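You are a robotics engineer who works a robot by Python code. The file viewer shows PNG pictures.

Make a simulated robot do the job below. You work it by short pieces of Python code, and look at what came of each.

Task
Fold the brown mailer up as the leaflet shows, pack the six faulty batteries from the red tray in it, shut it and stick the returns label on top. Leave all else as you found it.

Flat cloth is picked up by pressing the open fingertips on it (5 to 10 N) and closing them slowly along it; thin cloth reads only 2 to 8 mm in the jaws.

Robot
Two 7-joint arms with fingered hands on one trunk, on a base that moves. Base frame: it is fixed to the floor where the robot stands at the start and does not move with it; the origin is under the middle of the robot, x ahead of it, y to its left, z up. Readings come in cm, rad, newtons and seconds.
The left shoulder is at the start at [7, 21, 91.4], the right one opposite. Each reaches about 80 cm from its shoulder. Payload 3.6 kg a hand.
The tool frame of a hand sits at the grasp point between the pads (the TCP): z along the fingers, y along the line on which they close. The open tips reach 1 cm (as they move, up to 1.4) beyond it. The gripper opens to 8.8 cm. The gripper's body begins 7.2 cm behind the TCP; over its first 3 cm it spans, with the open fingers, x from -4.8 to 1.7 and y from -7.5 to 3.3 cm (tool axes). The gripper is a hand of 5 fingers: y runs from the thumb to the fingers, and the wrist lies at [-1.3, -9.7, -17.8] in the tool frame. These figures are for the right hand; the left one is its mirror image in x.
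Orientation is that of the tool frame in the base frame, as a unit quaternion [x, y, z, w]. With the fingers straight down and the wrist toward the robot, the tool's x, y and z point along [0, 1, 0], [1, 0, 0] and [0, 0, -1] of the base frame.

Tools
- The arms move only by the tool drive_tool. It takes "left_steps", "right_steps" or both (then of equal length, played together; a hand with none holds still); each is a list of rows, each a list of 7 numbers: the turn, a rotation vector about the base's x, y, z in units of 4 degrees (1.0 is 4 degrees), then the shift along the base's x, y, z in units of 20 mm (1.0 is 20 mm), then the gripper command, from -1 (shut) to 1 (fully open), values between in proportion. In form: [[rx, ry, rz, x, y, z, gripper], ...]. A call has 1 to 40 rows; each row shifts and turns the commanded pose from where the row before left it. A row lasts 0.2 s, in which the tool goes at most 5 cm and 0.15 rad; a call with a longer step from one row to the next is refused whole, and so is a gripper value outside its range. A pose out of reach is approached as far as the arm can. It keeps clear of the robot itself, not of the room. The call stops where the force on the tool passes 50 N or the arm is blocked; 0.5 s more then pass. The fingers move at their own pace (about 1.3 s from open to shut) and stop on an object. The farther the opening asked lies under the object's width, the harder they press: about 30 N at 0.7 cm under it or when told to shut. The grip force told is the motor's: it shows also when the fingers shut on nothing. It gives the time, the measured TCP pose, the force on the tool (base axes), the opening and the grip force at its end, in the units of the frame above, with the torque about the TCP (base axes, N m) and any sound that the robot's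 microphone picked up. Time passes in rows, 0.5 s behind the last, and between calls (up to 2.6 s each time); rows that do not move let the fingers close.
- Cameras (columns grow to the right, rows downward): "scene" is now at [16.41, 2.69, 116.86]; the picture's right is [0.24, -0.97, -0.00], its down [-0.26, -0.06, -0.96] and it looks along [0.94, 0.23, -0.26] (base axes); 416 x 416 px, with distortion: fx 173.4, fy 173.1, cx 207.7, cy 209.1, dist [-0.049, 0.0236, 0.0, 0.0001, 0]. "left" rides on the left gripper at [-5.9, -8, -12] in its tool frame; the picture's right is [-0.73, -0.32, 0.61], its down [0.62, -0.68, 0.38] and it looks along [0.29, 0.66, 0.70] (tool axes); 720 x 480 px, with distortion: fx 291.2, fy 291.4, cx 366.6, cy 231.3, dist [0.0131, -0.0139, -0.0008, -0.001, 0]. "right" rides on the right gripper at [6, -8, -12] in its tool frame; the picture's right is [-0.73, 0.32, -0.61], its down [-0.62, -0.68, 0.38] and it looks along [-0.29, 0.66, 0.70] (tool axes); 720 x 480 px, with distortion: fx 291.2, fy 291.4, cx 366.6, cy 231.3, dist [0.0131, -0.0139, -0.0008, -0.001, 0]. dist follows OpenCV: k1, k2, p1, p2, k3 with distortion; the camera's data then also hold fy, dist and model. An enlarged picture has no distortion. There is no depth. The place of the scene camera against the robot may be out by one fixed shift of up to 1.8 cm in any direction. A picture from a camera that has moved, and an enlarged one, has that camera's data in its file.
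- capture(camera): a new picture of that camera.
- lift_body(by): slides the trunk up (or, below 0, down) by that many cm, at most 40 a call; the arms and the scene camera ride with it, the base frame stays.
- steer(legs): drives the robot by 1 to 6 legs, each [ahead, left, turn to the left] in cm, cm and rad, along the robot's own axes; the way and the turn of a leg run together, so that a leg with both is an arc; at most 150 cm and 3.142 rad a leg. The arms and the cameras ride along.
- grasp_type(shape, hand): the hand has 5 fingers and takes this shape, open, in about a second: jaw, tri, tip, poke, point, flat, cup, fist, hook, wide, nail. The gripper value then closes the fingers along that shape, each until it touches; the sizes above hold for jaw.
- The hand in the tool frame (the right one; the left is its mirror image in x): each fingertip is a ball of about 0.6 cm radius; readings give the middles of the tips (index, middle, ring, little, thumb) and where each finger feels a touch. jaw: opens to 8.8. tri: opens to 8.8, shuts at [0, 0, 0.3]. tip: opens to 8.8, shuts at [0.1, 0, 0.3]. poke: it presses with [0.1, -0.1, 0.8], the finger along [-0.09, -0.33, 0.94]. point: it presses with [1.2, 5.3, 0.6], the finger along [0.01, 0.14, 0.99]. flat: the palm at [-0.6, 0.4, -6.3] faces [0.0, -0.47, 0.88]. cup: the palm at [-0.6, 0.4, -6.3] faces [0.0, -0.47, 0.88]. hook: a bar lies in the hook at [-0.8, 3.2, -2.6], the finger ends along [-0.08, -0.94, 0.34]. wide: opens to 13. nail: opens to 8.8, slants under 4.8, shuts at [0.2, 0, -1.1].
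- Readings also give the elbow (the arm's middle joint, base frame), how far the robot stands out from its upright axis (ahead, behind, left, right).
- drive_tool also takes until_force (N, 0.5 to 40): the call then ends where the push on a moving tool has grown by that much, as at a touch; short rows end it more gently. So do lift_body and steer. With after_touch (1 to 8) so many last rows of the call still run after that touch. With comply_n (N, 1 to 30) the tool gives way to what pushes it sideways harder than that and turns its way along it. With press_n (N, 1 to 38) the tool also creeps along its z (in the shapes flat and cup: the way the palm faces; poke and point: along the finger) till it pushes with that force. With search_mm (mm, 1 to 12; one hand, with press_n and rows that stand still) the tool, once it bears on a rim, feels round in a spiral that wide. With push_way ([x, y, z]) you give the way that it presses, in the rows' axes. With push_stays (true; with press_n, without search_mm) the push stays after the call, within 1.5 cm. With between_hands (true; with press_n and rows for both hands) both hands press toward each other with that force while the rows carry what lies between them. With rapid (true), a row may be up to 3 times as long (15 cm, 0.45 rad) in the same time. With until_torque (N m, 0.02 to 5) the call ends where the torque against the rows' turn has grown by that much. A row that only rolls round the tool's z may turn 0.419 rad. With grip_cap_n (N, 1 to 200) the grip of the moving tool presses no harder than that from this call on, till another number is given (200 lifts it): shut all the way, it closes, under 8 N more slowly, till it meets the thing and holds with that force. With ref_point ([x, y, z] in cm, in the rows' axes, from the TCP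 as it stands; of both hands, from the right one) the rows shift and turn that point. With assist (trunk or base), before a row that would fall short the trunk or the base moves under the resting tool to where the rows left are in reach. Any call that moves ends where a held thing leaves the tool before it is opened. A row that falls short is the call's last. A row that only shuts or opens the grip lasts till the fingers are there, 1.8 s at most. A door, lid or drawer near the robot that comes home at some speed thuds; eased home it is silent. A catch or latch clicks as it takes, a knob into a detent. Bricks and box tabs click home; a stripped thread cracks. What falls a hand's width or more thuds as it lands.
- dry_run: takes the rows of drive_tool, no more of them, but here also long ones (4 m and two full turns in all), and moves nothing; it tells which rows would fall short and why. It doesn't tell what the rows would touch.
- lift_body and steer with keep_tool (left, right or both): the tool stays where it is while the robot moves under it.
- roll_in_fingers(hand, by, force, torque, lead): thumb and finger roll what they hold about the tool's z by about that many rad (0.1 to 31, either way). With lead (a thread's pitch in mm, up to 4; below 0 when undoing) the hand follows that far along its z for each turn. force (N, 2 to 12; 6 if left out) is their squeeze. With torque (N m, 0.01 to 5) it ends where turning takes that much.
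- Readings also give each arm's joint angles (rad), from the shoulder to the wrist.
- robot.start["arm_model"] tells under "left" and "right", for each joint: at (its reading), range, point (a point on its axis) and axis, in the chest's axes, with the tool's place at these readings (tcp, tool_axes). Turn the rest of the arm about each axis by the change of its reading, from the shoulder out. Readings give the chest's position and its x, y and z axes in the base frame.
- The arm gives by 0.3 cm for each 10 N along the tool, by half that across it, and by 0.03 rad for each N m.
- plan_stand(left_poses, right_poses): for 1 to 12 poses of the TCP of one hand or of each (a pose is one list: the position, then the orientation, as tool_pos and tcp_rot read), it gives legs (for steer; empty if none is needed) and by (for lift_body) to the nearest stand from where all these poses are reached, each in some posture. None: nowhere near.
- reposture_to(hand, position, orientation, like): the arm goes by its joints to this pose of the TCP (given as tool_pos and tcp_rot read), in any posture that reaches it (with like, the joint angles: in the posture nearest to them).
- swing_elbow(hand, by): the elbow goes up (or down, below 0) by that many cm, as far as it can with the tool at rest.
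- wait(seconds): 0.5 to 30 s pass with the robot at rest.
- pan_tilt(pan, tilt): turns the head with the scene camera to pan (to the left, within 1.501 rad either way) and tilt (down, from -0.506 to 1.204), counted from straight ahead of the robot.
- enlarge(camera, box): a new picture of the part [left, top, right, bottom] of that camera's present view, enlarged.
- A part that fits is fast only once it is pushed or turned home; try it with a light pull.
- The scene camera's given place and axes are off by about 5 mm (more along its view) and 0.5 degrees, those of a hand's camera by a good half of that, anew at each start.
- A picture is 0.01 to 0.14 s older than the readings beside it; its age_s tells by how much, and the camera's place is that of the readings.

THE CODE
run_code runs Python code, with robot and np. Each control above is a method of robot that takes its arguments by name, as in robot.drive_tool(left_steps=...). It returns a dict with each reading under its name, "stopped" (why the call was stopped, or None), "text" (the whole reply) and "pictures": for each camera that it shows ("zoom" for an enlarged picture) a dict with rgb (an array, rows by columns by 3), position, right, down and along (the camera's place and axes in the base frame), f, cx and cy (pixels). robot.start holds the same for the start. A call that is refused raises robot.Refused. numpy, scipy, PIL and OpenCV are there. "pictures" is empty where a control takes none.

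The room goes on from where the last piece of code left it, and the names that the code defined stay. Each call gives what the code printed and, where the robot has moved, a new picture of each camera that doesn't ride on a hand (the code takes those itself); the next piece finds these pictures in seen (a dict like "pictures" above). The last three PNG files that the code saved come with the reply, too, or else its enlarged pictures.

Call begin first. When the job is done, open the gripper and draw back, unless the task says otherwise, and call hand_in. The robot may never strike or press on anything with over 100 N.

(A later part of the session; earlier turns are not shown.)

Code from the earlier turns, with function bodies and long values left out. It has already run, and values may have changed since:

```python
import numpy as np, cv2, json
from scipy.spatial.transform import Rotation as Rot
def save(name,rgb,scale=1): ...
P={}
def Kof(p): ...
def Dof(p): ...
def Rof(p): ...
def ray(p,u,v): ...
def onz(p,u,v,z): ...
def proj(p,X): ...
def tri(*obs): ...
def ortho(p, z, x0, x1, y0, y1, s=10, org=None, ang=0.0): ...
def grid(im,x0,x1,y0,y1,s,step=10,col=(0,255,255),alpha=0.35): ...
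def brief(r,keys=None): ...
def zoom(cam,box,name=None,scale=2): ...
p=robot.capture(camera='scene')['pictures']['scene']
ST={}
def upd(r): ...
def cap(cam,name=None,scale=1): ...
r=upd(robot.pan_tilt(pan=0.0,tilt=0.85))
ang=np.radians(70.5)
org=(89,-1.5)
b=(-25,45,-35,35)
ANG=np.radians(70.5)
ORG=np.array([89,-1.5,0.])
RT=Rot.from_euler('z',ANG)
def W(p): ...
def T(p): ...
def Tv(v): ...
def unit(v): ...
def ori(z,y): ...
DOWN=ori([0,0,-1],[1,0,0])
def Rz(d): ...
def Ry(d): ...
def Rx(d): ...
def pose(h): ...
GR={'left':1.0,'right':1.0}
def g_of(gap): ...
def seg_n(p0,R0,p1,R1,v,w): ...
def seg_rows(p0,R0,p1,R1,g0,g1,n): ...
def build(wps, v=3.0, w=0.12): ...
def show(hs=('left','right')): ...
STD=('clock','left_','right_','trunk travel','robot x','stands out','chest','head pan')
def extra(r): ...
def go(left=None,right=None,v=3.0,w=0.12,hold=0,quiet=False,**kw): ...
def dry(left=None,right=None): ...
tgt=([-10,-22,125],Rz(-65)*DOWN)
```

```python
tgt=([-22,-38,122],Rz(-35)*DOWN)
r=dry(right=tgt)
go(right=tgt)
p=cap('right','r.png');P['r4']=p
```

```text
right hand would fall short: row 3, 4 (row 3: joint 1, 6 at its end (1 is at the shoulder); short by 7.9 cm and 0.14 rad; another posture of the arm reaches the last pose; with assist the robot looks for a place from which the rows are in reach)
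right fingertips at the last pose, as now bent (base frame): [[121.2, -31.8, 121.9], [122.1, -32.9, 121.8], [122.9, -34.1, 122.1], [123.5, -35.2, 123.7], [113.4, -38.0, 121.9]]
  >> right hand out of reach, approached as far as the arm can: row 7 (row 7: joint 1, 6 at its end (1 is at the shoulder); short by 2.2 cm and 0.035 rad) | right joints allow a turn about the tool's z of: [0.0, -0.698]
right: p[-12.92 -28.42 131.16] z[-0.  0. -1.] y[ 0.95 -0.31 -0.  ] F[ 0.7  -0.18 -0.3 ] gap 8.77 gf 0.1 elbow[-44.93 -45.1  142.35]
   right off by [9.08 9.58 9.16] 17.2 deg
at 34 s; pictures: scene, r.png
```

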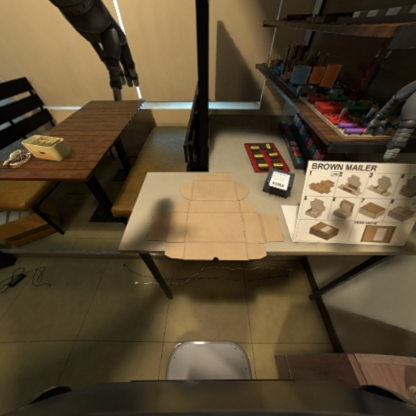

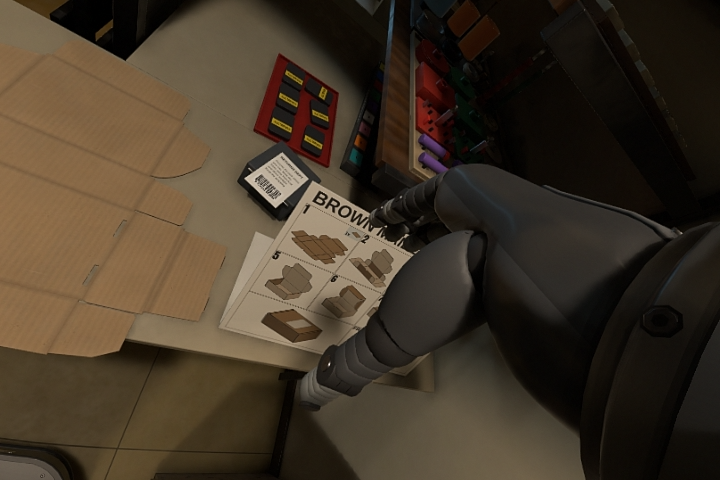

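```python
from scipy.optimize import least_squares
AM=robot.start['arm_model']
def _rot(ax,t):
    x,y,z=ax;c=np.cos(t);s=np.sin(t);C=1-c
    return np.array([[c+x*x*C,x*y*C-z*s,x*z*C+y*s],[y*x*C+z*s,c+y*y*C,y*z*C-x*s],[z*x*C-y*s,z*y*C+x*s,c+z*z*C]])
MD={}
for h in AM:
    m=AM[h];U,_,Vt=np.linalg.svd(np.array(m['tool_axes']).T)
    MD[h]=dict(at=np.array(m['at']),rng=np.array(m['range']),pt=np.array(m['point']),ax=np.array([unit(a) for a in m['axis']]),tcp=np.array(m['tcp']),R=U@Vt)
def fk_c(h,q):
    m=MD[h];R=np.eye(3);t=np.zeros(3);pts=[];axs=[]
    for i in range(7):
        pts.append(R@m['pt'][i]+t);axs.append(R@m['ax'][i])
        Ri=_rot(m['ax'][i],q[i]-m['at'][i]);ti=m['pt'][i]-Ri@m['pt'][i]
        t=R@ti+t;R=R@Ri
    return R@m['tcp']+t,R@m['R'],np.array(pts),np.array(axs)
def chest():
    return T(ST['chest position']),RT.inv().as_matrix()@np.array(ST['chest axes']).T
def fk(h,q,ch=None):
    c,Rc=ch or chest();p,R,pts,axs=fk_c(h,q)
    return c+Rc@p,Rc@R,c+pts@Rc.T,axs@Rc.T
def ik1(h,p,R,q0,ch=None,mar=0.03,it=80):
    c,Rc=ch or chest();pc=Rc.T@(np.array(p,float)-c);Rt=Rc.T@R.as_matrix()
    lo=MD[h]['rng'][:,0]+mar;hi=MD[h]['rng'][:,1]-mar;q=np.clip(np.array(q0,float),lo,hi)
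    for k in range(it):
        pp,RR,pts,axs=fk_c(h,q)
        e=np.r_[(pc-pp)/25,Rot.from_matrix(Rt@RR.T).as_rotvec()]
        if np.linalg.norm(e)<1e-3: break
        J=np.vstack([np.cross(axs,pp-pts).T/25,axs.T]);free=np.ones(7,bool)
        for _ in range(3):
            Jf=J*free;dq=Jf.T@np.linalg.solve(Jf@Jf.T+0.002*np.eye(6),e)
            bad=((q<=lo+1e-9)&(dq<0))|((q>=hi-1e-9)&(dq>0))
            if not (bad&free).any(): break
            free&=~bad
        n=np.abs(dq).max()
        if n>0.4: dq*=0.4/n
        q=np.clip(q+dq,lo,hi)
    return q,float(np.linalg.norm(e))
def margin(h,q): return float(np.minimum(q-MD[h]['rng'][:,0],MD[h]['rng'][:,1]-q).min())
rng=np.random.default_rng(0)
def ikall(h,p,R,ch=None,n=24,mar=0.03):
    out=[]
    for i in range(n):
        q0=rng.uniform(MD[h]['rng'][:,0],MD[h]['rng'][:,1]) if i else ST[h+'_joint angles']
        q,e=ik1(h,p,R,q0,ch,mar)
        if e<3e-3: out.append(q)
    out.sort(key=lambda q:-margin(h,q));return out
for h in('left','right'):
    p,R,pts,_=fk(h,ST[h+'_joint angles']);print(h,p,pose(h)[0],pts[3],pts[5],ST[h+'_joint angles'])
    print(np.linalg.norm(pts[3]-pts[1]),np.linalg.norm(pts[5]-pts[3]), R.T@(pts[5]-p), R.T@(pts[6]-p), R.T@_[6])
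print(chest())
for tgt in [([-22,-38,122],Rz(-35)*DOWN),([0,-10,95],DOWN),([0,-10,95],Rz(90)*DOWN),([0,-10,95],Ry(-30)*DOWN),([-12,0,92],Ry(-90)*DOWN)]:
    print(tgt[0])
    for q in ikall('right',*tgt)[:4]: print('  ',q,round(margin('right',q),2),fk('right',q)[2][3])
```

```text
left [ -3.21  18.47 136.97] [ -3.07  18.5  136.92] [-32.52  39.1  145.14] [-12.93  19.61 154.75] [2.41, 0.646, -1.852, 1.525, 1.733, -1.417, 0.846]
30.818196864430043 29.265400566114813 [  1.26  -9.69 -17.79] [  1.27  -6.37 -13.4 ] [-0.  -0.6 -0.8]
right [-13.   -28.59 131.19] [-12.92 -28.42 131.16] [-44.6  -45.   142.34] [-22.6  -26.89 148.99] [2.957, 1.052, -2.421, 2.03, -1.447, 1.421, -2.068]
30.82638512450022 29.26021097948063 [ -1.27  -9.69 -17.78] [ -1.27  -6.38 -13.39] [-0.   0.6  0.8]
(array([-57.02,   1.62, 126.15]), array([[ 1.  , -0.01,  0.  ],
       [ 0.01,  1.  , -0.  ],
       [-0.  ,  0.  ,  1.  ]]))
[-22, -38, 122]
   [ 0.57  2.28 -0.34  2.38  1.59 -1.1   1.25] 0.13 [-57.9  -43.43 143.71]
   [ 0.54  2.33 -0.35  2.38 -1.53  1.04 -1.89] 0.13 [-58.04 -42.41 144.98]
   [ 2.9  -0.36  2.24  2.38 -1.9  -0.51 -1.14] 0.04 [-41.47 -10.55 154.42]
   [ 0.44  2.53 -0.38  2.38 -1.44  0.82 -1.91] 0.04 [-57.92 -37.95 149.44]
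[0, -10, 95]
   [ 1.79  0.48 -2.31  1.73  0.84 -0.82  1.72] 0.25 [-21.96 -31.28 130.26]
   [ 1.18  0.65 -1.47  1.73  0.64 -1.21  1.22] 0.21 [-25.71 -35.49 116.39]
   [ 1.86  0.41 -2.43  1.73 -2.29  0.74 -1.33] 0.13 [-21.64 -29.49 132.33]
   [ 1.86  0.4  -2.44  1.73  0.86 -0.74  1.82] 0.13 [-21.62 -29.38 132.43]
[0, -10, 95]
   [ 1.51  0.55 -1.94  1.17 -0.78  0.9   1.83] 0.51 [-22.55 -32.94 123.44]
   [ 1.48  0.56 -1.88  1.17 -0.84  0.92  1.85] 0.49 [-22.74 -33.16 122.76]
   [ 1.57  0.53 -2.06  1.17  2.49 -0.86 -1.37] 0.37 [-22.18 -32.39 124.85]
   [ 1.05  0.52 -1.06  1.17 -1.5   1.28  2.02] 0.13 [-25.14 -32.29 113.47]
[0, -10, 95]
   [ 0.25  0.33 -0.55  1.9  -0.31 -0.99  0.77] 0.42 [-40.31 -27.74  98.15]
   [ 0.11  0.01 -0.26  1.9  -0.3  -0.88  0.34] 0.41 [-43.88 -18.88  95.96]
   [ 0.42  0.53 -0.82  1.9  -0.29 -1.07  1.06] 0.35 [-36.77 -32.78 101.81]
   [ 0.09 -0.1  -0.17  1.9  -0.28 -0.85  0.19] 0.3 [-44.59 -15.74  96.03]
[-12, 0, 92]
   [-0.08 -0.   -0.63  1.27  0.5   1.19 -0.67] 0.23 [-50.33 -17.49  95.38]
   [-0.18 -0.18 -0.36  1.27  0.14  1.12 -0.45] 0.22 [-52.81 -12.87  96.14]
   [-0.06  0.03 -0.69  1.27  0.56  1.21 -0.7 ] 0.21 [-49.72 -18.26  95.35]
   [-0.22 -0.31 -0.17  1.27 -0.13  1.12 -0.29] 0.09 [-53.63  -9.41  97.19]
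at 34 s; pictures: none, as the robot has not moved
```

```python
def repost(h,p,R,like=None):
    kw=dict(hand=h,position=[float(x) for x in W(p)],orientation=[float(x) for x in (RT*R).as_quat()])
    if like is not None: kw['like']=[float(x) for x in like]
    r=upd(robot.reposture_to(**kw));extra(r);show([h]);print('   q',ST[h+'_joint angles']);return r
tgt=([-14,-40,125],Rz(-15)*Ry(-25)*DOWN)
for q in ikall('right',*tgt,n=40)[:8]: print('  ',q,round(margin('right',q),2),fk('right',q)[2][3])
tgt=([-10,-18,122],Rz(0)*Ry(-45)*DOWN)
for q in ikall('right',*tgt,n=40)[:8]: print('  b',q,round(margin('right',q),2),fk('right',q)[2][3])
```

```text
[ 0.9   2.   -0.63  2.34 -2.05  0.88 -2.08] 0.18 [-57.09 -48.05 134.93]
   [ 1.3   1.85 -0.92  2.34 -2.06  1.07 -2.2 ] 0.18 [-55.44 -49.51 129.51]
   [ 0.93  1.98 -0.65  2.34 -2.05  0.9  -2.09] 0.18 [-56.94 -48.27 134.29]
   [ 1.27  1.86 -0.9   2.34  1.08 -1.06  0.95] 0.18 [-55.54 -49.46 129.78]
   [ 0.82  2.04 -0.6   2.34 -2.05  0.83 -2.04] 0.18 [-57.4  -47.46 136.43]
   [ 1.6   1.81 -1.16  2.34  1.07 -1.15  0.9 ] 0.18 [-54.47 -49.83 127.16]
   [-0.94  1.35  1.46  2.34 -2.1   1.27 -2.32] 0.14 [-52.65 -49.95 123.65]
   [-0.89  1.35  1.42  2.34 -2.1   1.28 -2.33] 0.13 [-52.51 -49.94 123.38]
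at 34 s; pictures: none, as the robot has not moved
```

```python
def triT(*obs):
    X,e=tri(*obs);return T(X),e
def onT(p,u,v,z): return T(onz(p,u,v,z))
def projT(p,X): return proj(p,np.array([W(x) for x in np.atleast_2d(X)]))
print('leaf TL',triT((P['s3'],308,160),(P['r4'],312,181),(P['s1'],231,156)))
print('leaf BL',triT((P['s3'],291,241),(P['r4'],219,328),(P['s1'],239,218)))
print('leaf TR',triT((P['s2'],255,143),(P['s1'],302,146)))
print('leaf BR',triT((P['s2'],266,200),(P['s1'],305,201)))
print('shelf corner',triT((P['r4'],376,168),(P['s1'],241,141),(P['s2'],187,145)))
print('tray',[onT(P['r4'],*uv,89) for uv in[(254,129),(329,166),(339,92),(280,54)]])
print('table corner',onT(P['l3'],385,251,88.2),onT(P['l3'],485,457,88.2),onT(P['r3'],88,59,88.2))
print('partition base',onT(P['r3'],226,165,88.2),onT(P['r3'],203,146,88.2),onT(P['l3'],487,166,88.2))
save('s.png',P['s3']['rgb'],2)
```

```text
leaf TL (array([  6.8 , -30.96, 113.87]), [0.22, 0.57, 0.58])
leaf BL (array([ -8.32, -30.3 ,  87.51]), [0.29, 0.03, 0.29])
leaf TR (array([ -0.66, -67.08, 116.54]), [0.18, 0.18])
leaf BR (array([ -9.94, -73.43,  87.06]), [0.09, 0.09])
shelf corner (array([  8.79, -37.44, 119.91]), [0.97, 0.5, 1.1])
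tray [array([ 35.17, -22.77,  89.  ]), array([ 36.93, -42.79,  89.  ]), array([ 68.58, -40.82,  89.  ]), array([ 66.44, -21.04,  89.  ])]
table corner [35.66 35.81 88.2 ] [-11.53  35.96  88.2 ] [34.72 36.44 88.2 ]
partition base [35.98  2.85 88.2 ] [36.07  9.35 88.2 ] [36.45  2.5  88.2 ]
at 34 s; pictures: s.png
```

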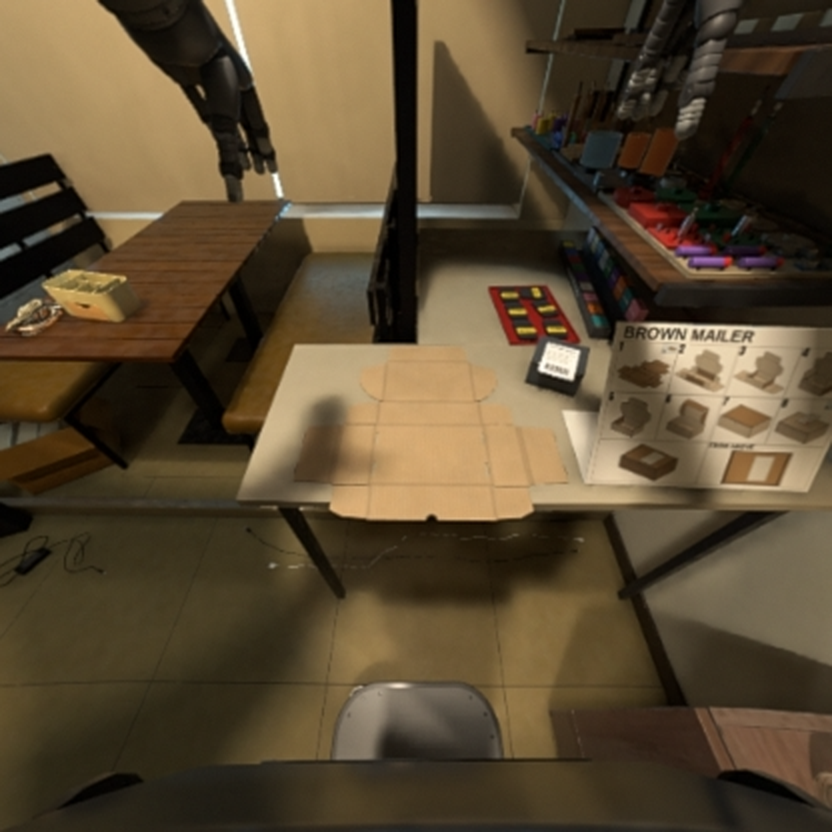

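```python
upd(robot.pan_tilt(pan=-0.3,tilt=0.8))
p=cap('scene');P['s5']=p
c=projT(p,[[6.8,-31,114],[-8.3,-30.3,88],[4,-73,115],[-10,-73,87]]);print(c)
x0,y0=c.min(0)-3;x1,y1=c.max(0)+3
xm=(x0+x1)/2
zoom('scene',[x0,y0,x0+69,y0+69],'z1.png',2.5);zoom('scene',[x1-75,y0,x1-6,y0+69],'z2.png',2.5);zoom('scene',[x0,y0,x1,y1],'z3.png',2.5)
```

```text
[[247.73 158.56]
 [251.99 234.47]
 [345.91 145.2 ]
 [336.13 216.49]]
at 35 s; pictures: scene, z1.png, z2.png, z3.png
```

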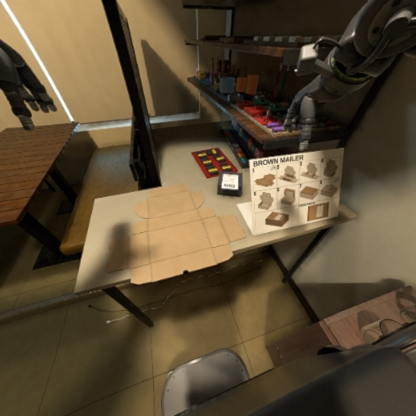

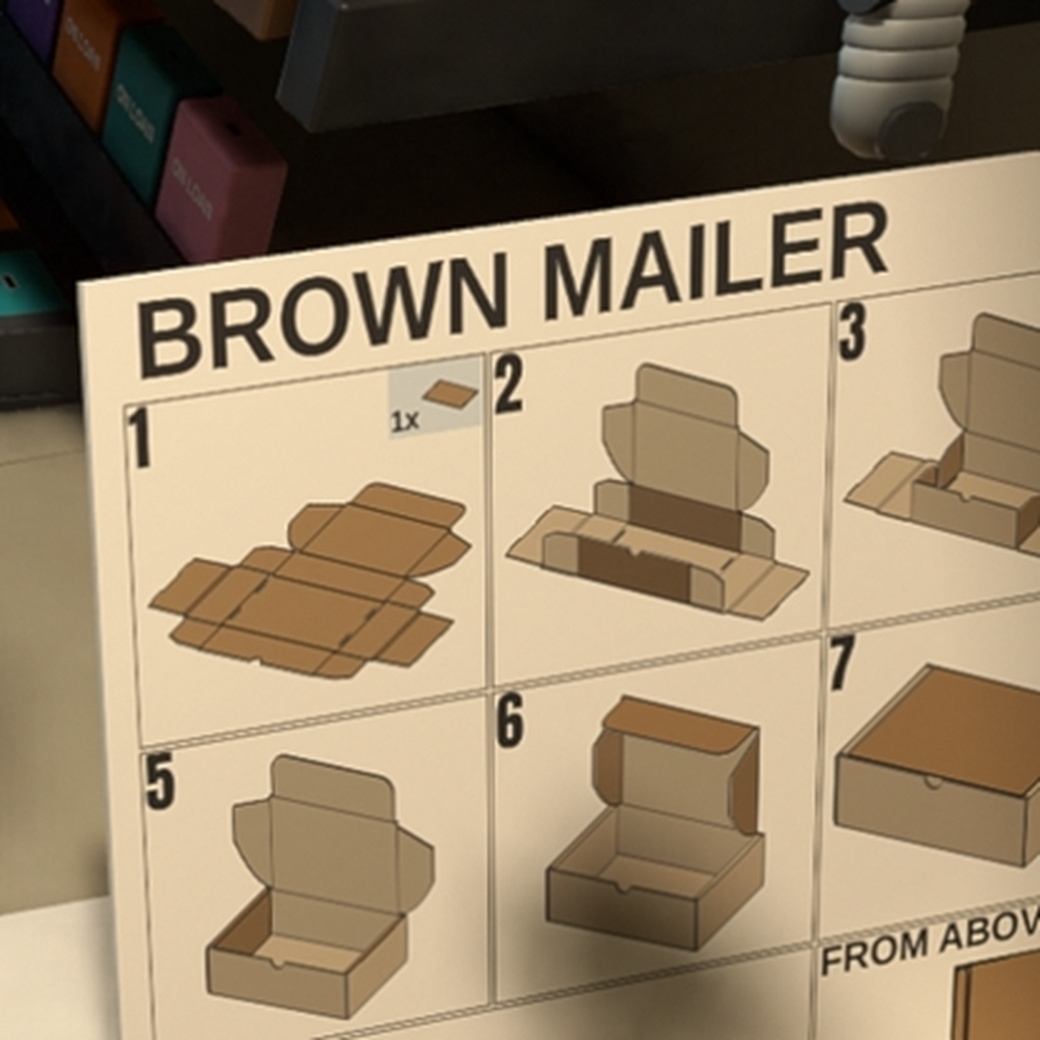

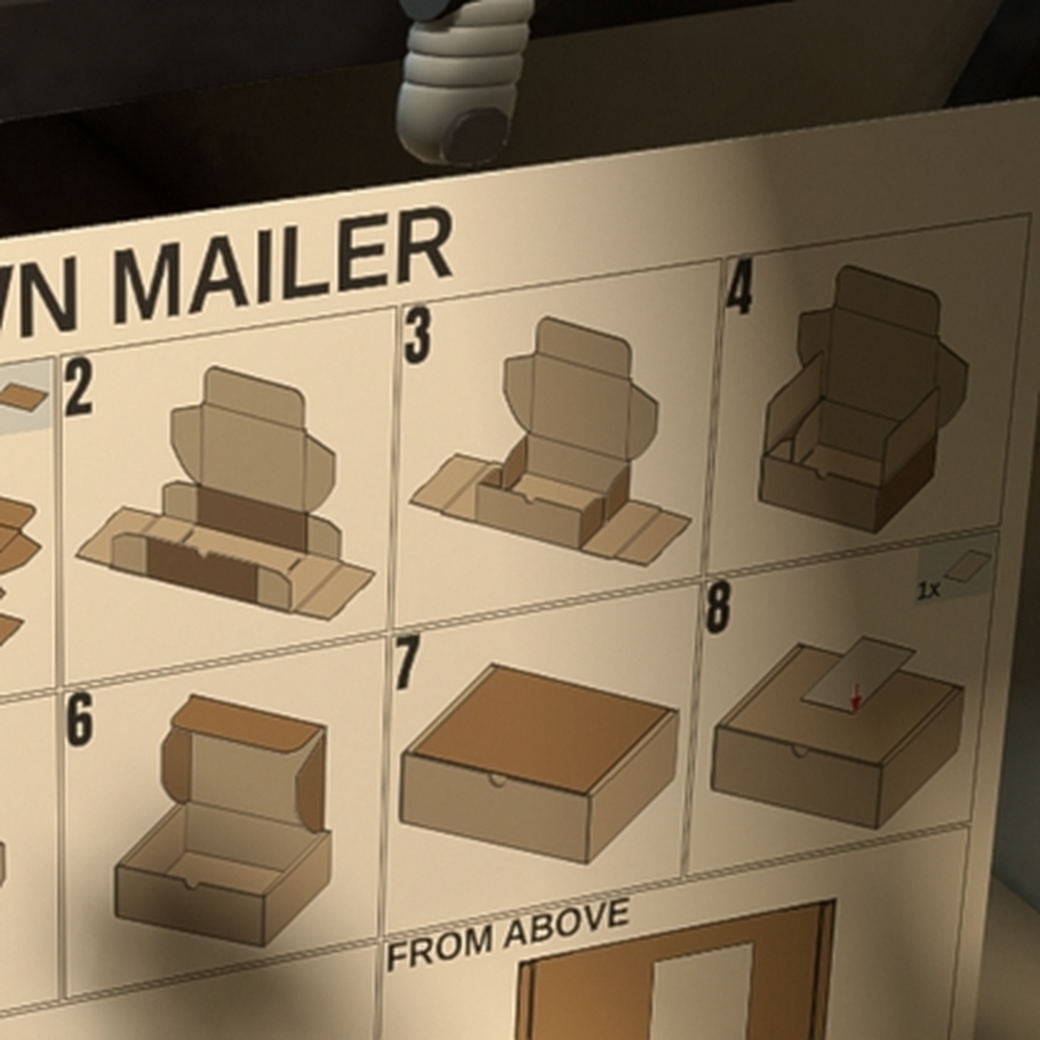

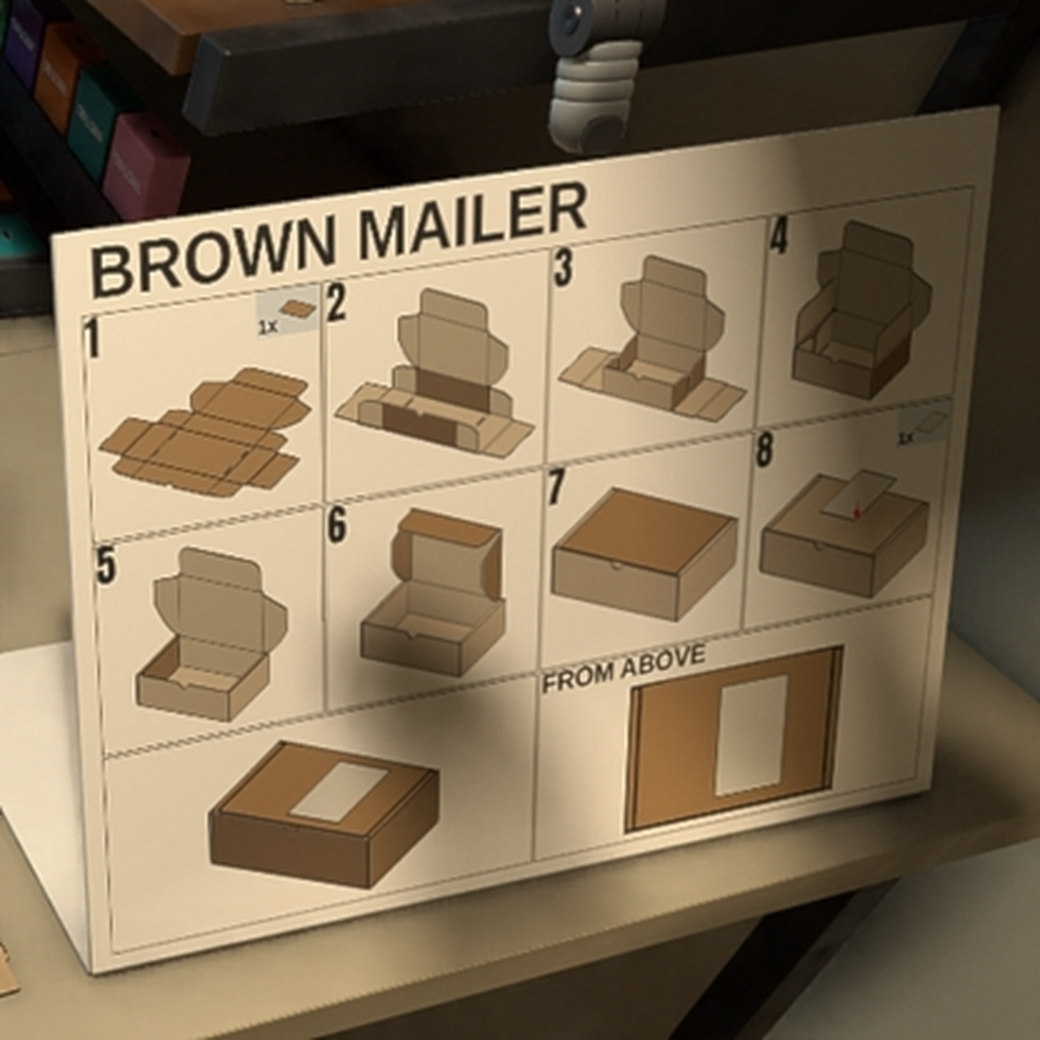

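```python
upd(robot.lift_body(by=8));show()
tR=([-10,-14,112],Ry(-15)*DOWN);tL=([-10,18,112],Ry(-15)*DOWN)
for h,t in(('right',tR),('left',tL)):
    for q in ikall(h,*t,n=40)[:10]: print(h,q,round(margin(h,q),2),fk(h,q)[2][3])
```

```text
left: p[ -3.17  18.46 144.8 ] z[-0.  0. -1.] y[ 1.    0.01 -0.  ] F[ 0.39 -0.5  -0.1 ] gap 8.77 gf 0.1 elbow[-32.9   39.39 152.88]
right: p[-12.86 -28.28 139.05] z[-0.  0. -1.] y[ 0.95 -0.31 -0.  ] F[0.25 0.19 0.4 ] gap 8.77 gf 0.0 elbow[-44.84 -44.86 150.34]
right [ 2.01  0.8  -2.38  2.38 -2.71  1.19 -1.16] 0.14 [-28.59 -39.62 142.21]
right [-1.02  2.44  0.63  2.38  0.42 -1.14  2.11] 0.13 [-28.07 -37.64 145.08]
right [ 2.11  0.72 -2.49  2.38 -2.72  1.15 -1.05] 0.07 [-28.13 -37.93 144.71]
right [-0.95  2.53  0.54  2.38  0.41 -1.09  2.22] 0.04 [-27.7  -35.57 147.41]
right [-0.94  2.53  0.53  2.38  0.41 -1.09  2.23] 0.03 [-27.67 -35.35 147.63]
right [-1.12  2.35  0.75  2.38  0.43 -1.19  1.99] 0.03 [-28.56 -39.53 142.36]
right [ 1.35  1.   -1.63  2.38  0.39 -1.38  1.53] 0.03 [-31.62 -43.35 129.9 ]
right [ 1.35  1.   -1.64  2.38  0.39 -1.38  1.54] 0.03 [-31.58 -43.34 129.98]
right [ 1.35  1.   -1.64  2.38 -2.75  1.38 -1.61] 0.03 [-31.61 -43.34 129.92]
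right [ 1.35  1.   -1.64  2.38  0.39 -1.38  1.53] 0.03 [-31.61 -43.35 129.93]
left [ 1.92  0.85 -2.27  2.37  0.43 -1.21  1.89] 0.15 [-29.73  44.62 140.11]
left [ 1.84  0.89 -2.18  2.37  0.43 -1.24  1.82] 0.15 [-30.13  45.37 138.37]
left [ 1.75  0.93 -2.08  2.37  0.43 -1.26  1.76] 0.15 [-30.54  45.98 136.64]
left [-1.02  2.44  0.64  2.37  0.42 -1.12  2.1 ] 0.13 [-28.72  41.52 145.07]
left [ 1.59  0.97 -1.9   2.37 -2.72  1.31 -1.49] 0.11 [-31.27  46.7  133.8 ]
left [ 1.53  0.98 -1.83  2.37 -2.73  1.32 -1.52] 0.09 [-31.55  46.88 132.74]
left [-1.07  2.39  0.7   2.37  0.43 -1.15  2.03] 0.08 [-28.99  42.56 143.66]
left [-1.11  2.36  0.74  2.37  0.43 -1.16  1.99] 0.04 [-29.18  43.19 142.69]
left [-1.11  2.36  0.74  2.37  0.43 -1.16  1.99] 0.04 [-29.18  43.2  142.68]
left [ 2.13  0.69 -2.52  2.37 -2.72  1.11 -1.02] 0.04 [-28.65  41.16 145.54]
at 36 s; pictures: scene
```

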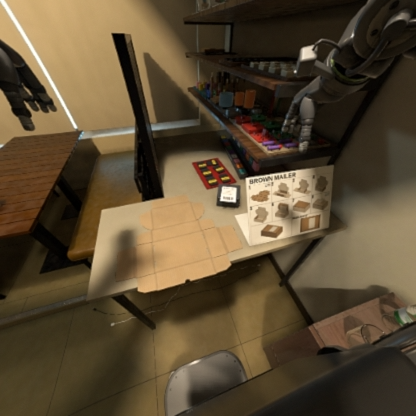

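```python
tL=([-2,20,108],Ry(-15)*DOWN)
r=dry(left=tL)
if 'short' not in r['text']: go(left=tL)
t1=([-5,-12,128],DOWN)
r=dry(right=t1)
for q in ikall('right',*t1,n=40)[:6]: print(q,round(margin('right',q),2),fk('right',q)[2][3])
print(ST['left_joint angles'])
```

```text
every row is in reach
left fingertips at the last pose, as now bent (base frame): [[71.4, 7.6, 109.2], [70.1, 8.2, 109.1], [68.8, 8.6, 109.4], [67.3, 8.4, 110.9], [67.7, -1.3, 106.7]]
  >> left joints allow a turn about the tool's z of: [0.873, -1.745]
left: p[ -2.14  20.18 108.07] z[ 0.26 -0.01 -0.97] y[0.97 0.   0.26] F[-0.03  0.09  0.7 ] gap 8.77 gf 0.0 elbow[-28.77  44.16 136.58]
every row is in reach
right fingertips at the last pose, as now bent (base frame): [[99.9, -5.5, 127.8], [101.2, -5.8, 127.7], [102.5, -6.3, 128.0], [103.7, -6.9, 129.6], [97.0, -15.0, 127.8]]
[ 2.37  0.7  -2.17  1.98 -1.67  1.07 -1.86] 0.34 [-31.28 -36.8  151.  ]
[ 2.42  0.67 -2.23  1.98 -1.64  1.02 -1.86] 0.33 [-31.73 -36.2  152.08]
[ 2.45  0.65 -2.27  1.98  1.52 -0.99  1.28] 0.3 [-32.02 -35.8  152.75]
[ 2.3   0.73 -2.08  1.98 -1.7   1.13 -1.87] 0.28 [-30.71 -37.48 149.56]
[ 2.5   0.61 -2.35  1.98 -1.58  0.93 -1.85] 0.22 [-32.63 -34.84 154.12]
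[-0.88  2.4   1.11  1.98 -1.72  1.17 -1.88] 0.17 [-30.34 -37.83 148.63]
[1.758, 0.84, -2.189, 2.049, 0.393, -0.991, 1.775]
at 40 s; pictures: scene
```

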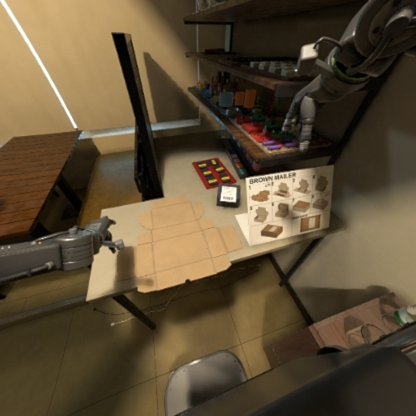

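```python
go(right=t1)
t2=([-5,-10,122],DOWN)
qs=[q for q in ikall('right',*t2,n=60) if q[5]<0 and q[0]>0 and q[2]<0]
print(qs[:3])
repost('right',*t2,like=qs[0])
upd(robot.pan_tilt(pan=0.0,tilt=0.8))
```

```text
>> right joints allow a turn about the tool's z of: [1.222, -0.698]
right: p[ -4.97 -12.07 127.81] z[ 0. -0. -1.] y[ 1. -0.  0.] F[ 0.22 -0.03  0.6 ] gap 8.77 gf 0.2 elbow[-31.42 -36.88 151.17]
[array([ 2.37,  0.55, -2.36,  2.02,  1.36, -0.88,  1.5 ]), array([ 2.38,  0.54, -2.37,  2.02,  1.36, -0.88,  1.5 ]), array([ 1.87,  0.76, -1.74,  2.02,  1.15, -1.33,  1.34])]
right: p[ -4.97  -9.91 122.08] z[-0.  0. -1.] y[ 1.  0. -0.] F[0.32 0.01 0.  ] gap 8.78 gf 0.0 elbow[-29.49 -34.07 151.27]
   q [2.334, 0.588, -2.3, 2.028, 1.34, -0.937, 1.485]
at 47 s; pictures: scene
```

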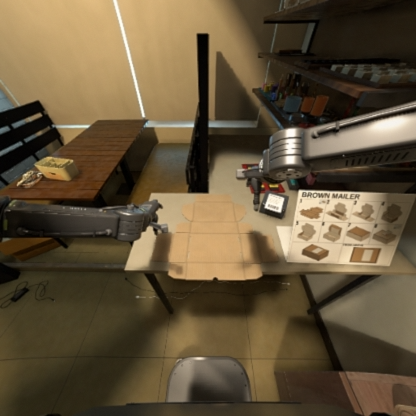

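```python
def safe_go(left=None,right=None,**kw):
    wps={}
    if left is not None: wps['left']=left if isinstance(left,list) else [left]
    if right is not None: wps['right']=right if isinstance(right,list) else [right]
    rows,cur=build(wps,8,0.3)
    r=robot.dry_run(**{h+'_steps':rows[h][:40] for h in wps})
    if 'short' in r['text'] or 'every row is in reach' not in r['text']:
        print('NOT MOVED:',r['text']);raise RuntimeError('dry run fails')
    return go(left=left,right=right,**kw)
safe_go(left=([-2,20,101],Ry(-10)*DOWN),right=([-2,-17,101],Ry(-10)*DOWN))
P['l6']=cap('left','l.png',1.5);P['r6']=cap('right','r.png',1.5)
zoom('scene',[140,180,280,320],'z.png',2.5)
```

```text
>> left joints allow a turn about the tool's z of: [2.967, -2.094] | right joints allow a turn about the tool's z of: [2.094, -6.283]
left: p[ -2.22  19.86 100.82] z[ 0.18  0.   -0.98] y[ 0.98 -0.01  0.18] F[ 0.11 -0.92  0.3 ] gap 8.77 gf 0.2 elbow[-26.81  42.63 132.85]
right: p[ -2.   -17.38 100.91] z[ 0.18 -0.   -0.98] y[ 0.98 -0.    0.18] F[-0.41 -0.04 -0.2 ] gap 8.78 gf 0.0 elbow[-27.58 -39.71 132.64]
   left off by [-0.22 -0.14 -0.18] 0.4 deg
   right off by [-0.   -0.38 -0.09] 0.3 deg
at 50 s; pictures: scene, l.png, r.png, z.png
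```

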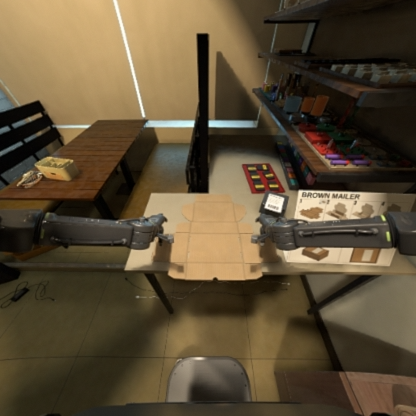

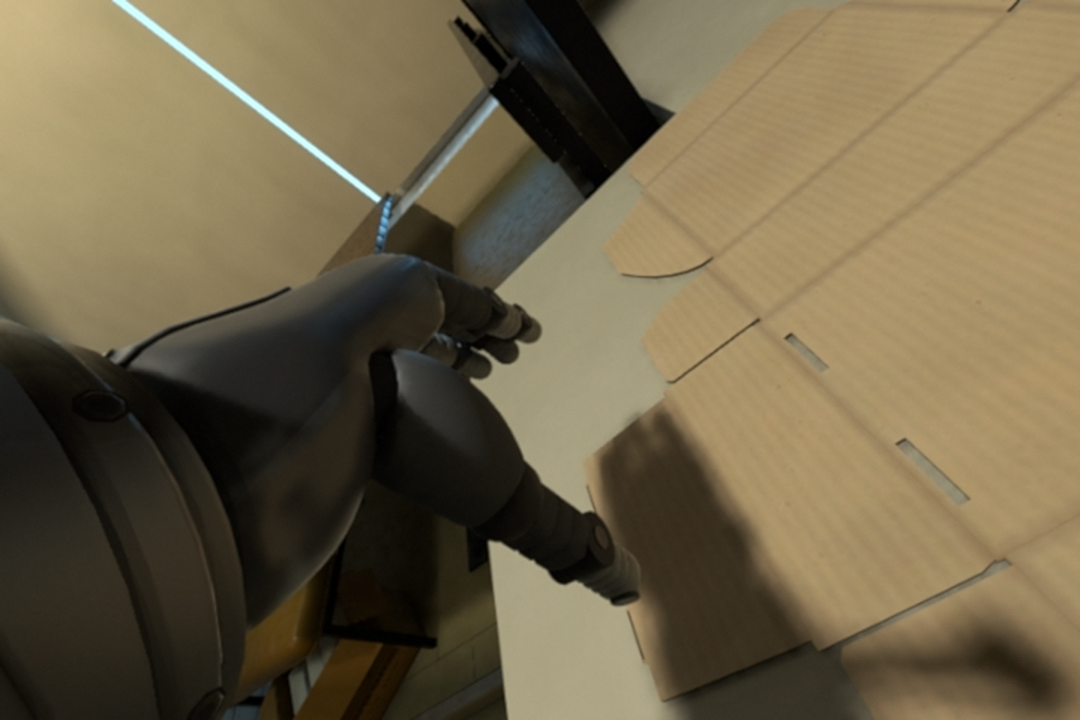

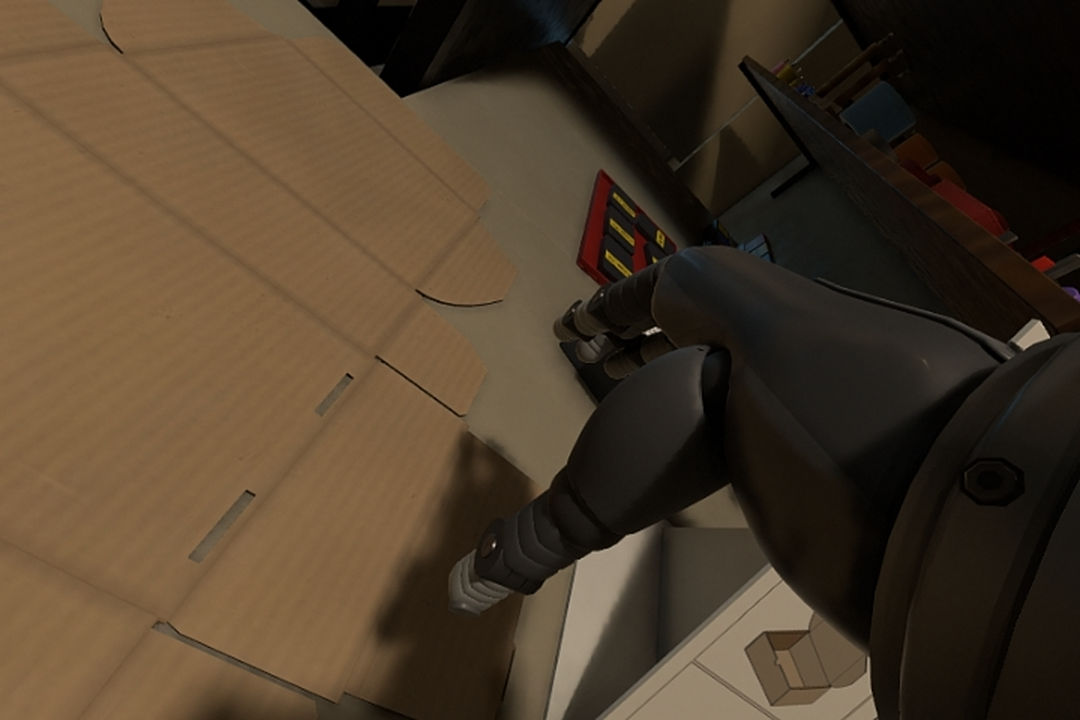

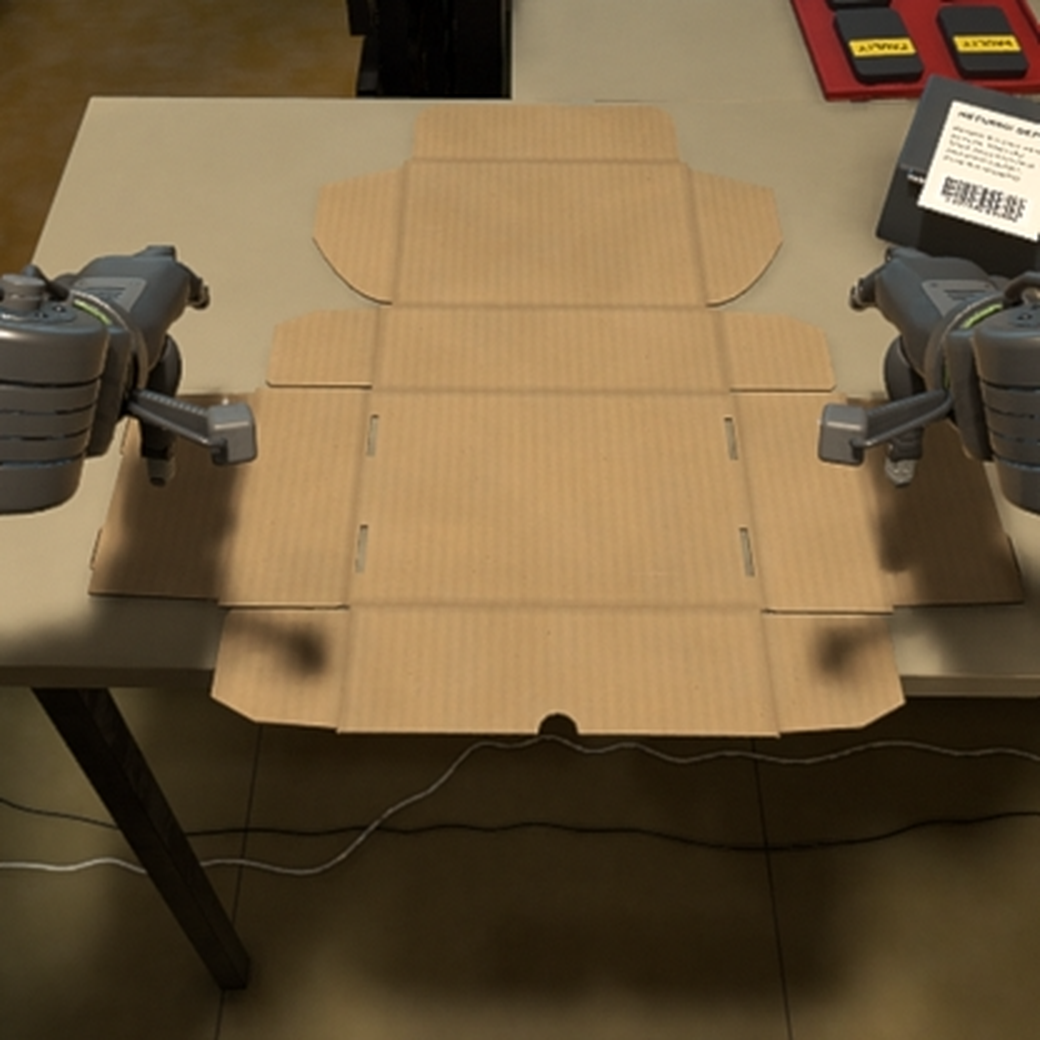

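```python
def omap(p,z,b,s=16,step=5):
    return grid(ortho(p,z,*b,s=s,org=ORG,ang=ANG),*b,s,step=step,alpha=0.25)
print(triT((P['l6'],473,173),(P['r6'],82,35)))
b=(-18,36,-30,30)
save('o.png',np.hstack([omap(P['l6'],88.2,b),omap(P['r6'],88.2,b)]))
safe_go(left=([0,16,103],Rz(-80)*Ry(-15)*DOWN),right=([-2,-13,101],DOWN))
ims=[]
for sh in ['jaw','point','poke','flat','hook','nail']:
    r=upd(robot.grasp_type(shape=sh,hand='right'));print(sh,ST['right_fingertips'],ST['right_finger_gap'])
    p=cap('left');c=projT(p,[[-4,-13,108]])[0]
    z=zoom('left',[c[0]-110,max(0,c[1]-100),c[0]+110,max(0,c[1]-100)+220]);ims.append(cv2.resize(z['rgb'],(600,400)))
save('sh.png',np.vstack([np.hstack(ims[:3]),np.hstack(ims[3:])]))
save('l.png',p['rgb'])
```

```text
(array([13.69, 10.76, 88.26]), [0.08, 0.08])
  >> left joints allow a turn about the tool's z of: [0.698, -3.491] | right joints allow a turn about the tool's z of: [1.745, -0.698]
left: p[  0.11  16.16 102.99] z[ 0.04 -0.26 -0.97] y[ 0.17 -0.95  0.26] F[0.09 0.03 0.5 ] gap 8.77 gf 0.1 elbow[-24.56  39.32 133.48]
right: p[ -2.09 -12.78 101.24] z[ 0.  0. -1.] y[ 1.   -0.01  0.  ] F[-0.31 -0.32  0.3 ] gap 8.78 gf 0.0 elbow[-24.15 -35.92 134.17]
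   right off by [-0.09  0.22  0.24] 0.3 deg
jaw [[0.49, 4.91, 0.16], [-0.96, 4.98, 0.27], [-2.33, 5.0, 0.03], [-3.65, 4.79, -1.57], [-0.03, -5.03, 0.05]] 8.78
point [[1.24, 5.69, -0.12], [-0.83, -0.71, -4.34], [-2.05, -0.74, -4.87], [-3.3, -0.97, -5.02], [1.5, 2.72, -2.36]] 0.01
poke [[0.23, 0.39, 0.46], [-0.82, -0.12, -3.85], [-2.13, -0.54, -4.27], [-3.32, -0.71, -4.61], [1.01, 0.02, -3.22]] 0.01
flat [[0.88, 7.81, -1.64], [-0.95, 8.34, -1.08], [-2.66, 7.84, -1.63], [-4.65, 5.43, -2.23], [3.67, 4.58, -3.88]] 0.01
hook [[0.75, 2.78, -1.29], [-0.92, 3.3, -0.79], [-2.44, 3.01, -1.07], [-4.01, 2.05, -2.44], [4.13, 4.06, -3.46]] 4.03
nail [[-0.02, 4.91, 0.18], [-0.84, -0.29, -3.69], [-2.15, -0.56, -4.39], [-3.22, -0.58, -4.88], [0.55, -4.56, 0.34]] 8.34
at 60 s; pictures: scene, o.png, sh.png, l.png
```

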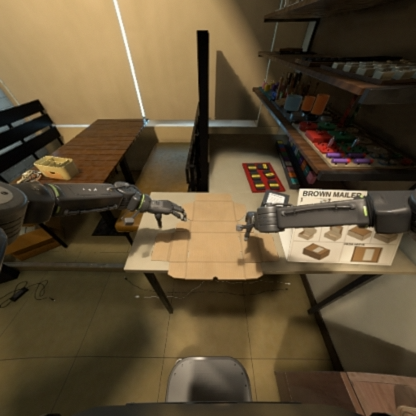

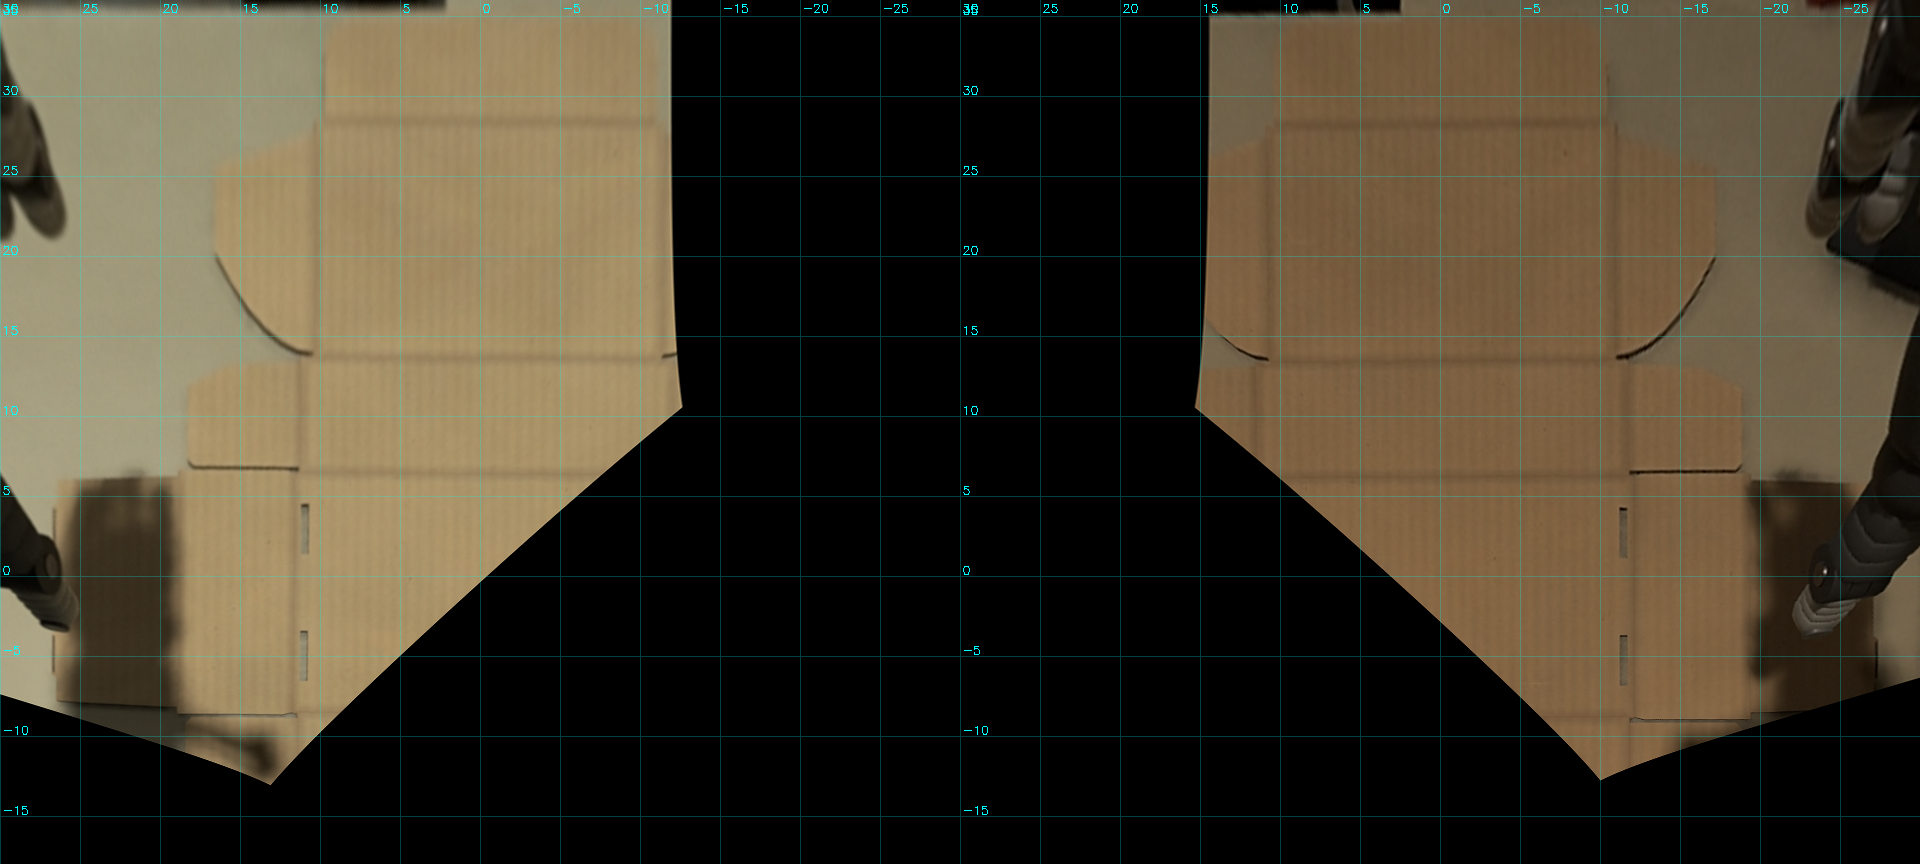

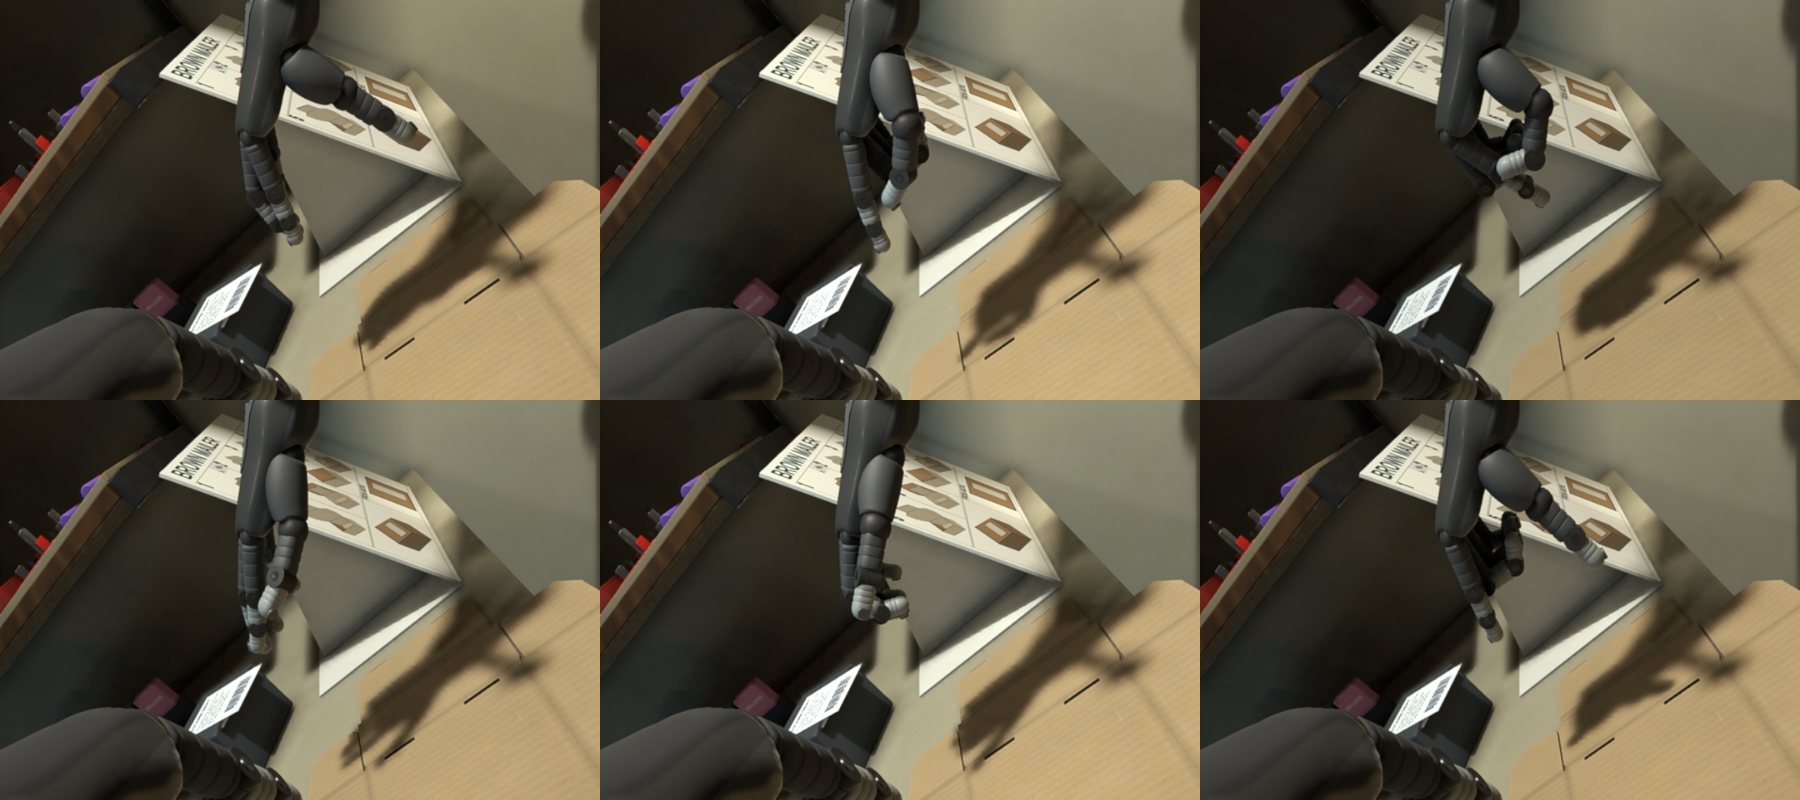

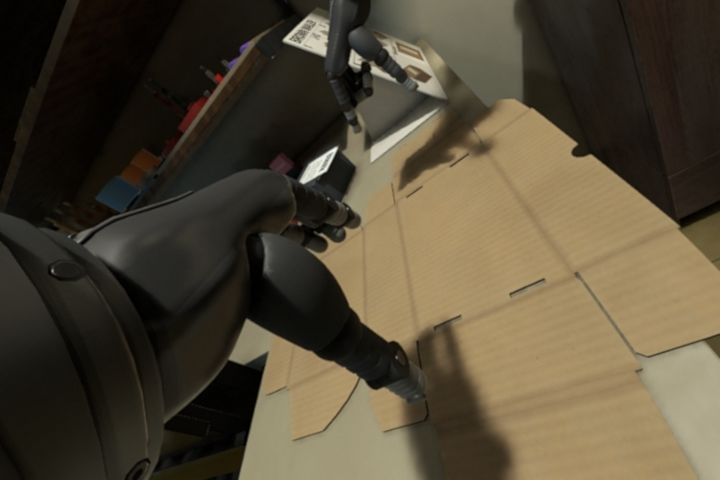

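```python
def tips(h):
    p,R=pose(h);return p+R.apply(np.array(ST[h+'_fingertips']))
def shape(h,s):
    r=upd(robot.grasp_type(shape=s,hand=h));GR[h]=1.0;return r
def touch(h,d,f=3,step=0.25,**kw):
    d=np.array(d,float);n=int(min(40,np.ceil(np.linalg.norm(d)/step)))
    rows=[[0,0,0,*map(float,RT.apply(d)/n/2),GR[h]]]*n
    r=upd(robot.drive_tool(**{h+'_steps':rows},until_force=f,**kw));extra(r);show([h]);return r
def force(t=1.0):
    r=upd(robot.wait(seconds=t));return Tv(r['left_wrist_force']),Tv(r['right_wrist_force'])
shape('right','flat')
safe_go(right=([-18,-10,104],Ry(-15)*DOWN))
safe_go(left=([2,3,92],Rz(-90)*DOWN))
print(force())
touch('left',[0,0,-4],f=4,step=0.15)
print(tips('left'),force())
print(ST['text'])
```

```text
NOT MOVED: right hand would fall short: row 3 (row 3: joint 3, 6 at its end (1 is at the shoulder); short by 0.9 cm and 0.052 rad; another posture of the arm reaches the last pose; with assist the robot looks for a place from which the rows are in reach)
right fingertips at the last pose, as now bent (base frame): [[93.9, -14.8, 107.5], [95.8, -14.8, 107.1], [97.2, -16.2, 107.1], [98.4, -19.0, 107.4], [89.5, -17.4, 108.6]]
Traceback (most recent call last):
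  File "code21", line 13, in <module>
    safe_go(right=([-18,-10,104],Ry(-15)*DOWN))
    ~~~~~~~^^^^^^^^^^^^^^^^^^^^^^^^^^^^^^^^^^^^
  File "code19", line 9, in safe_go
    print('NOT MOVED:',r['text']);raise RuntimeError('dry run fails')
                                  ^^^^^^^^^^^^^^^^^^^^^^^^^^^^^^^^^^^
RuntimeError: dry run fails
at 61 s; pictures: scene
```

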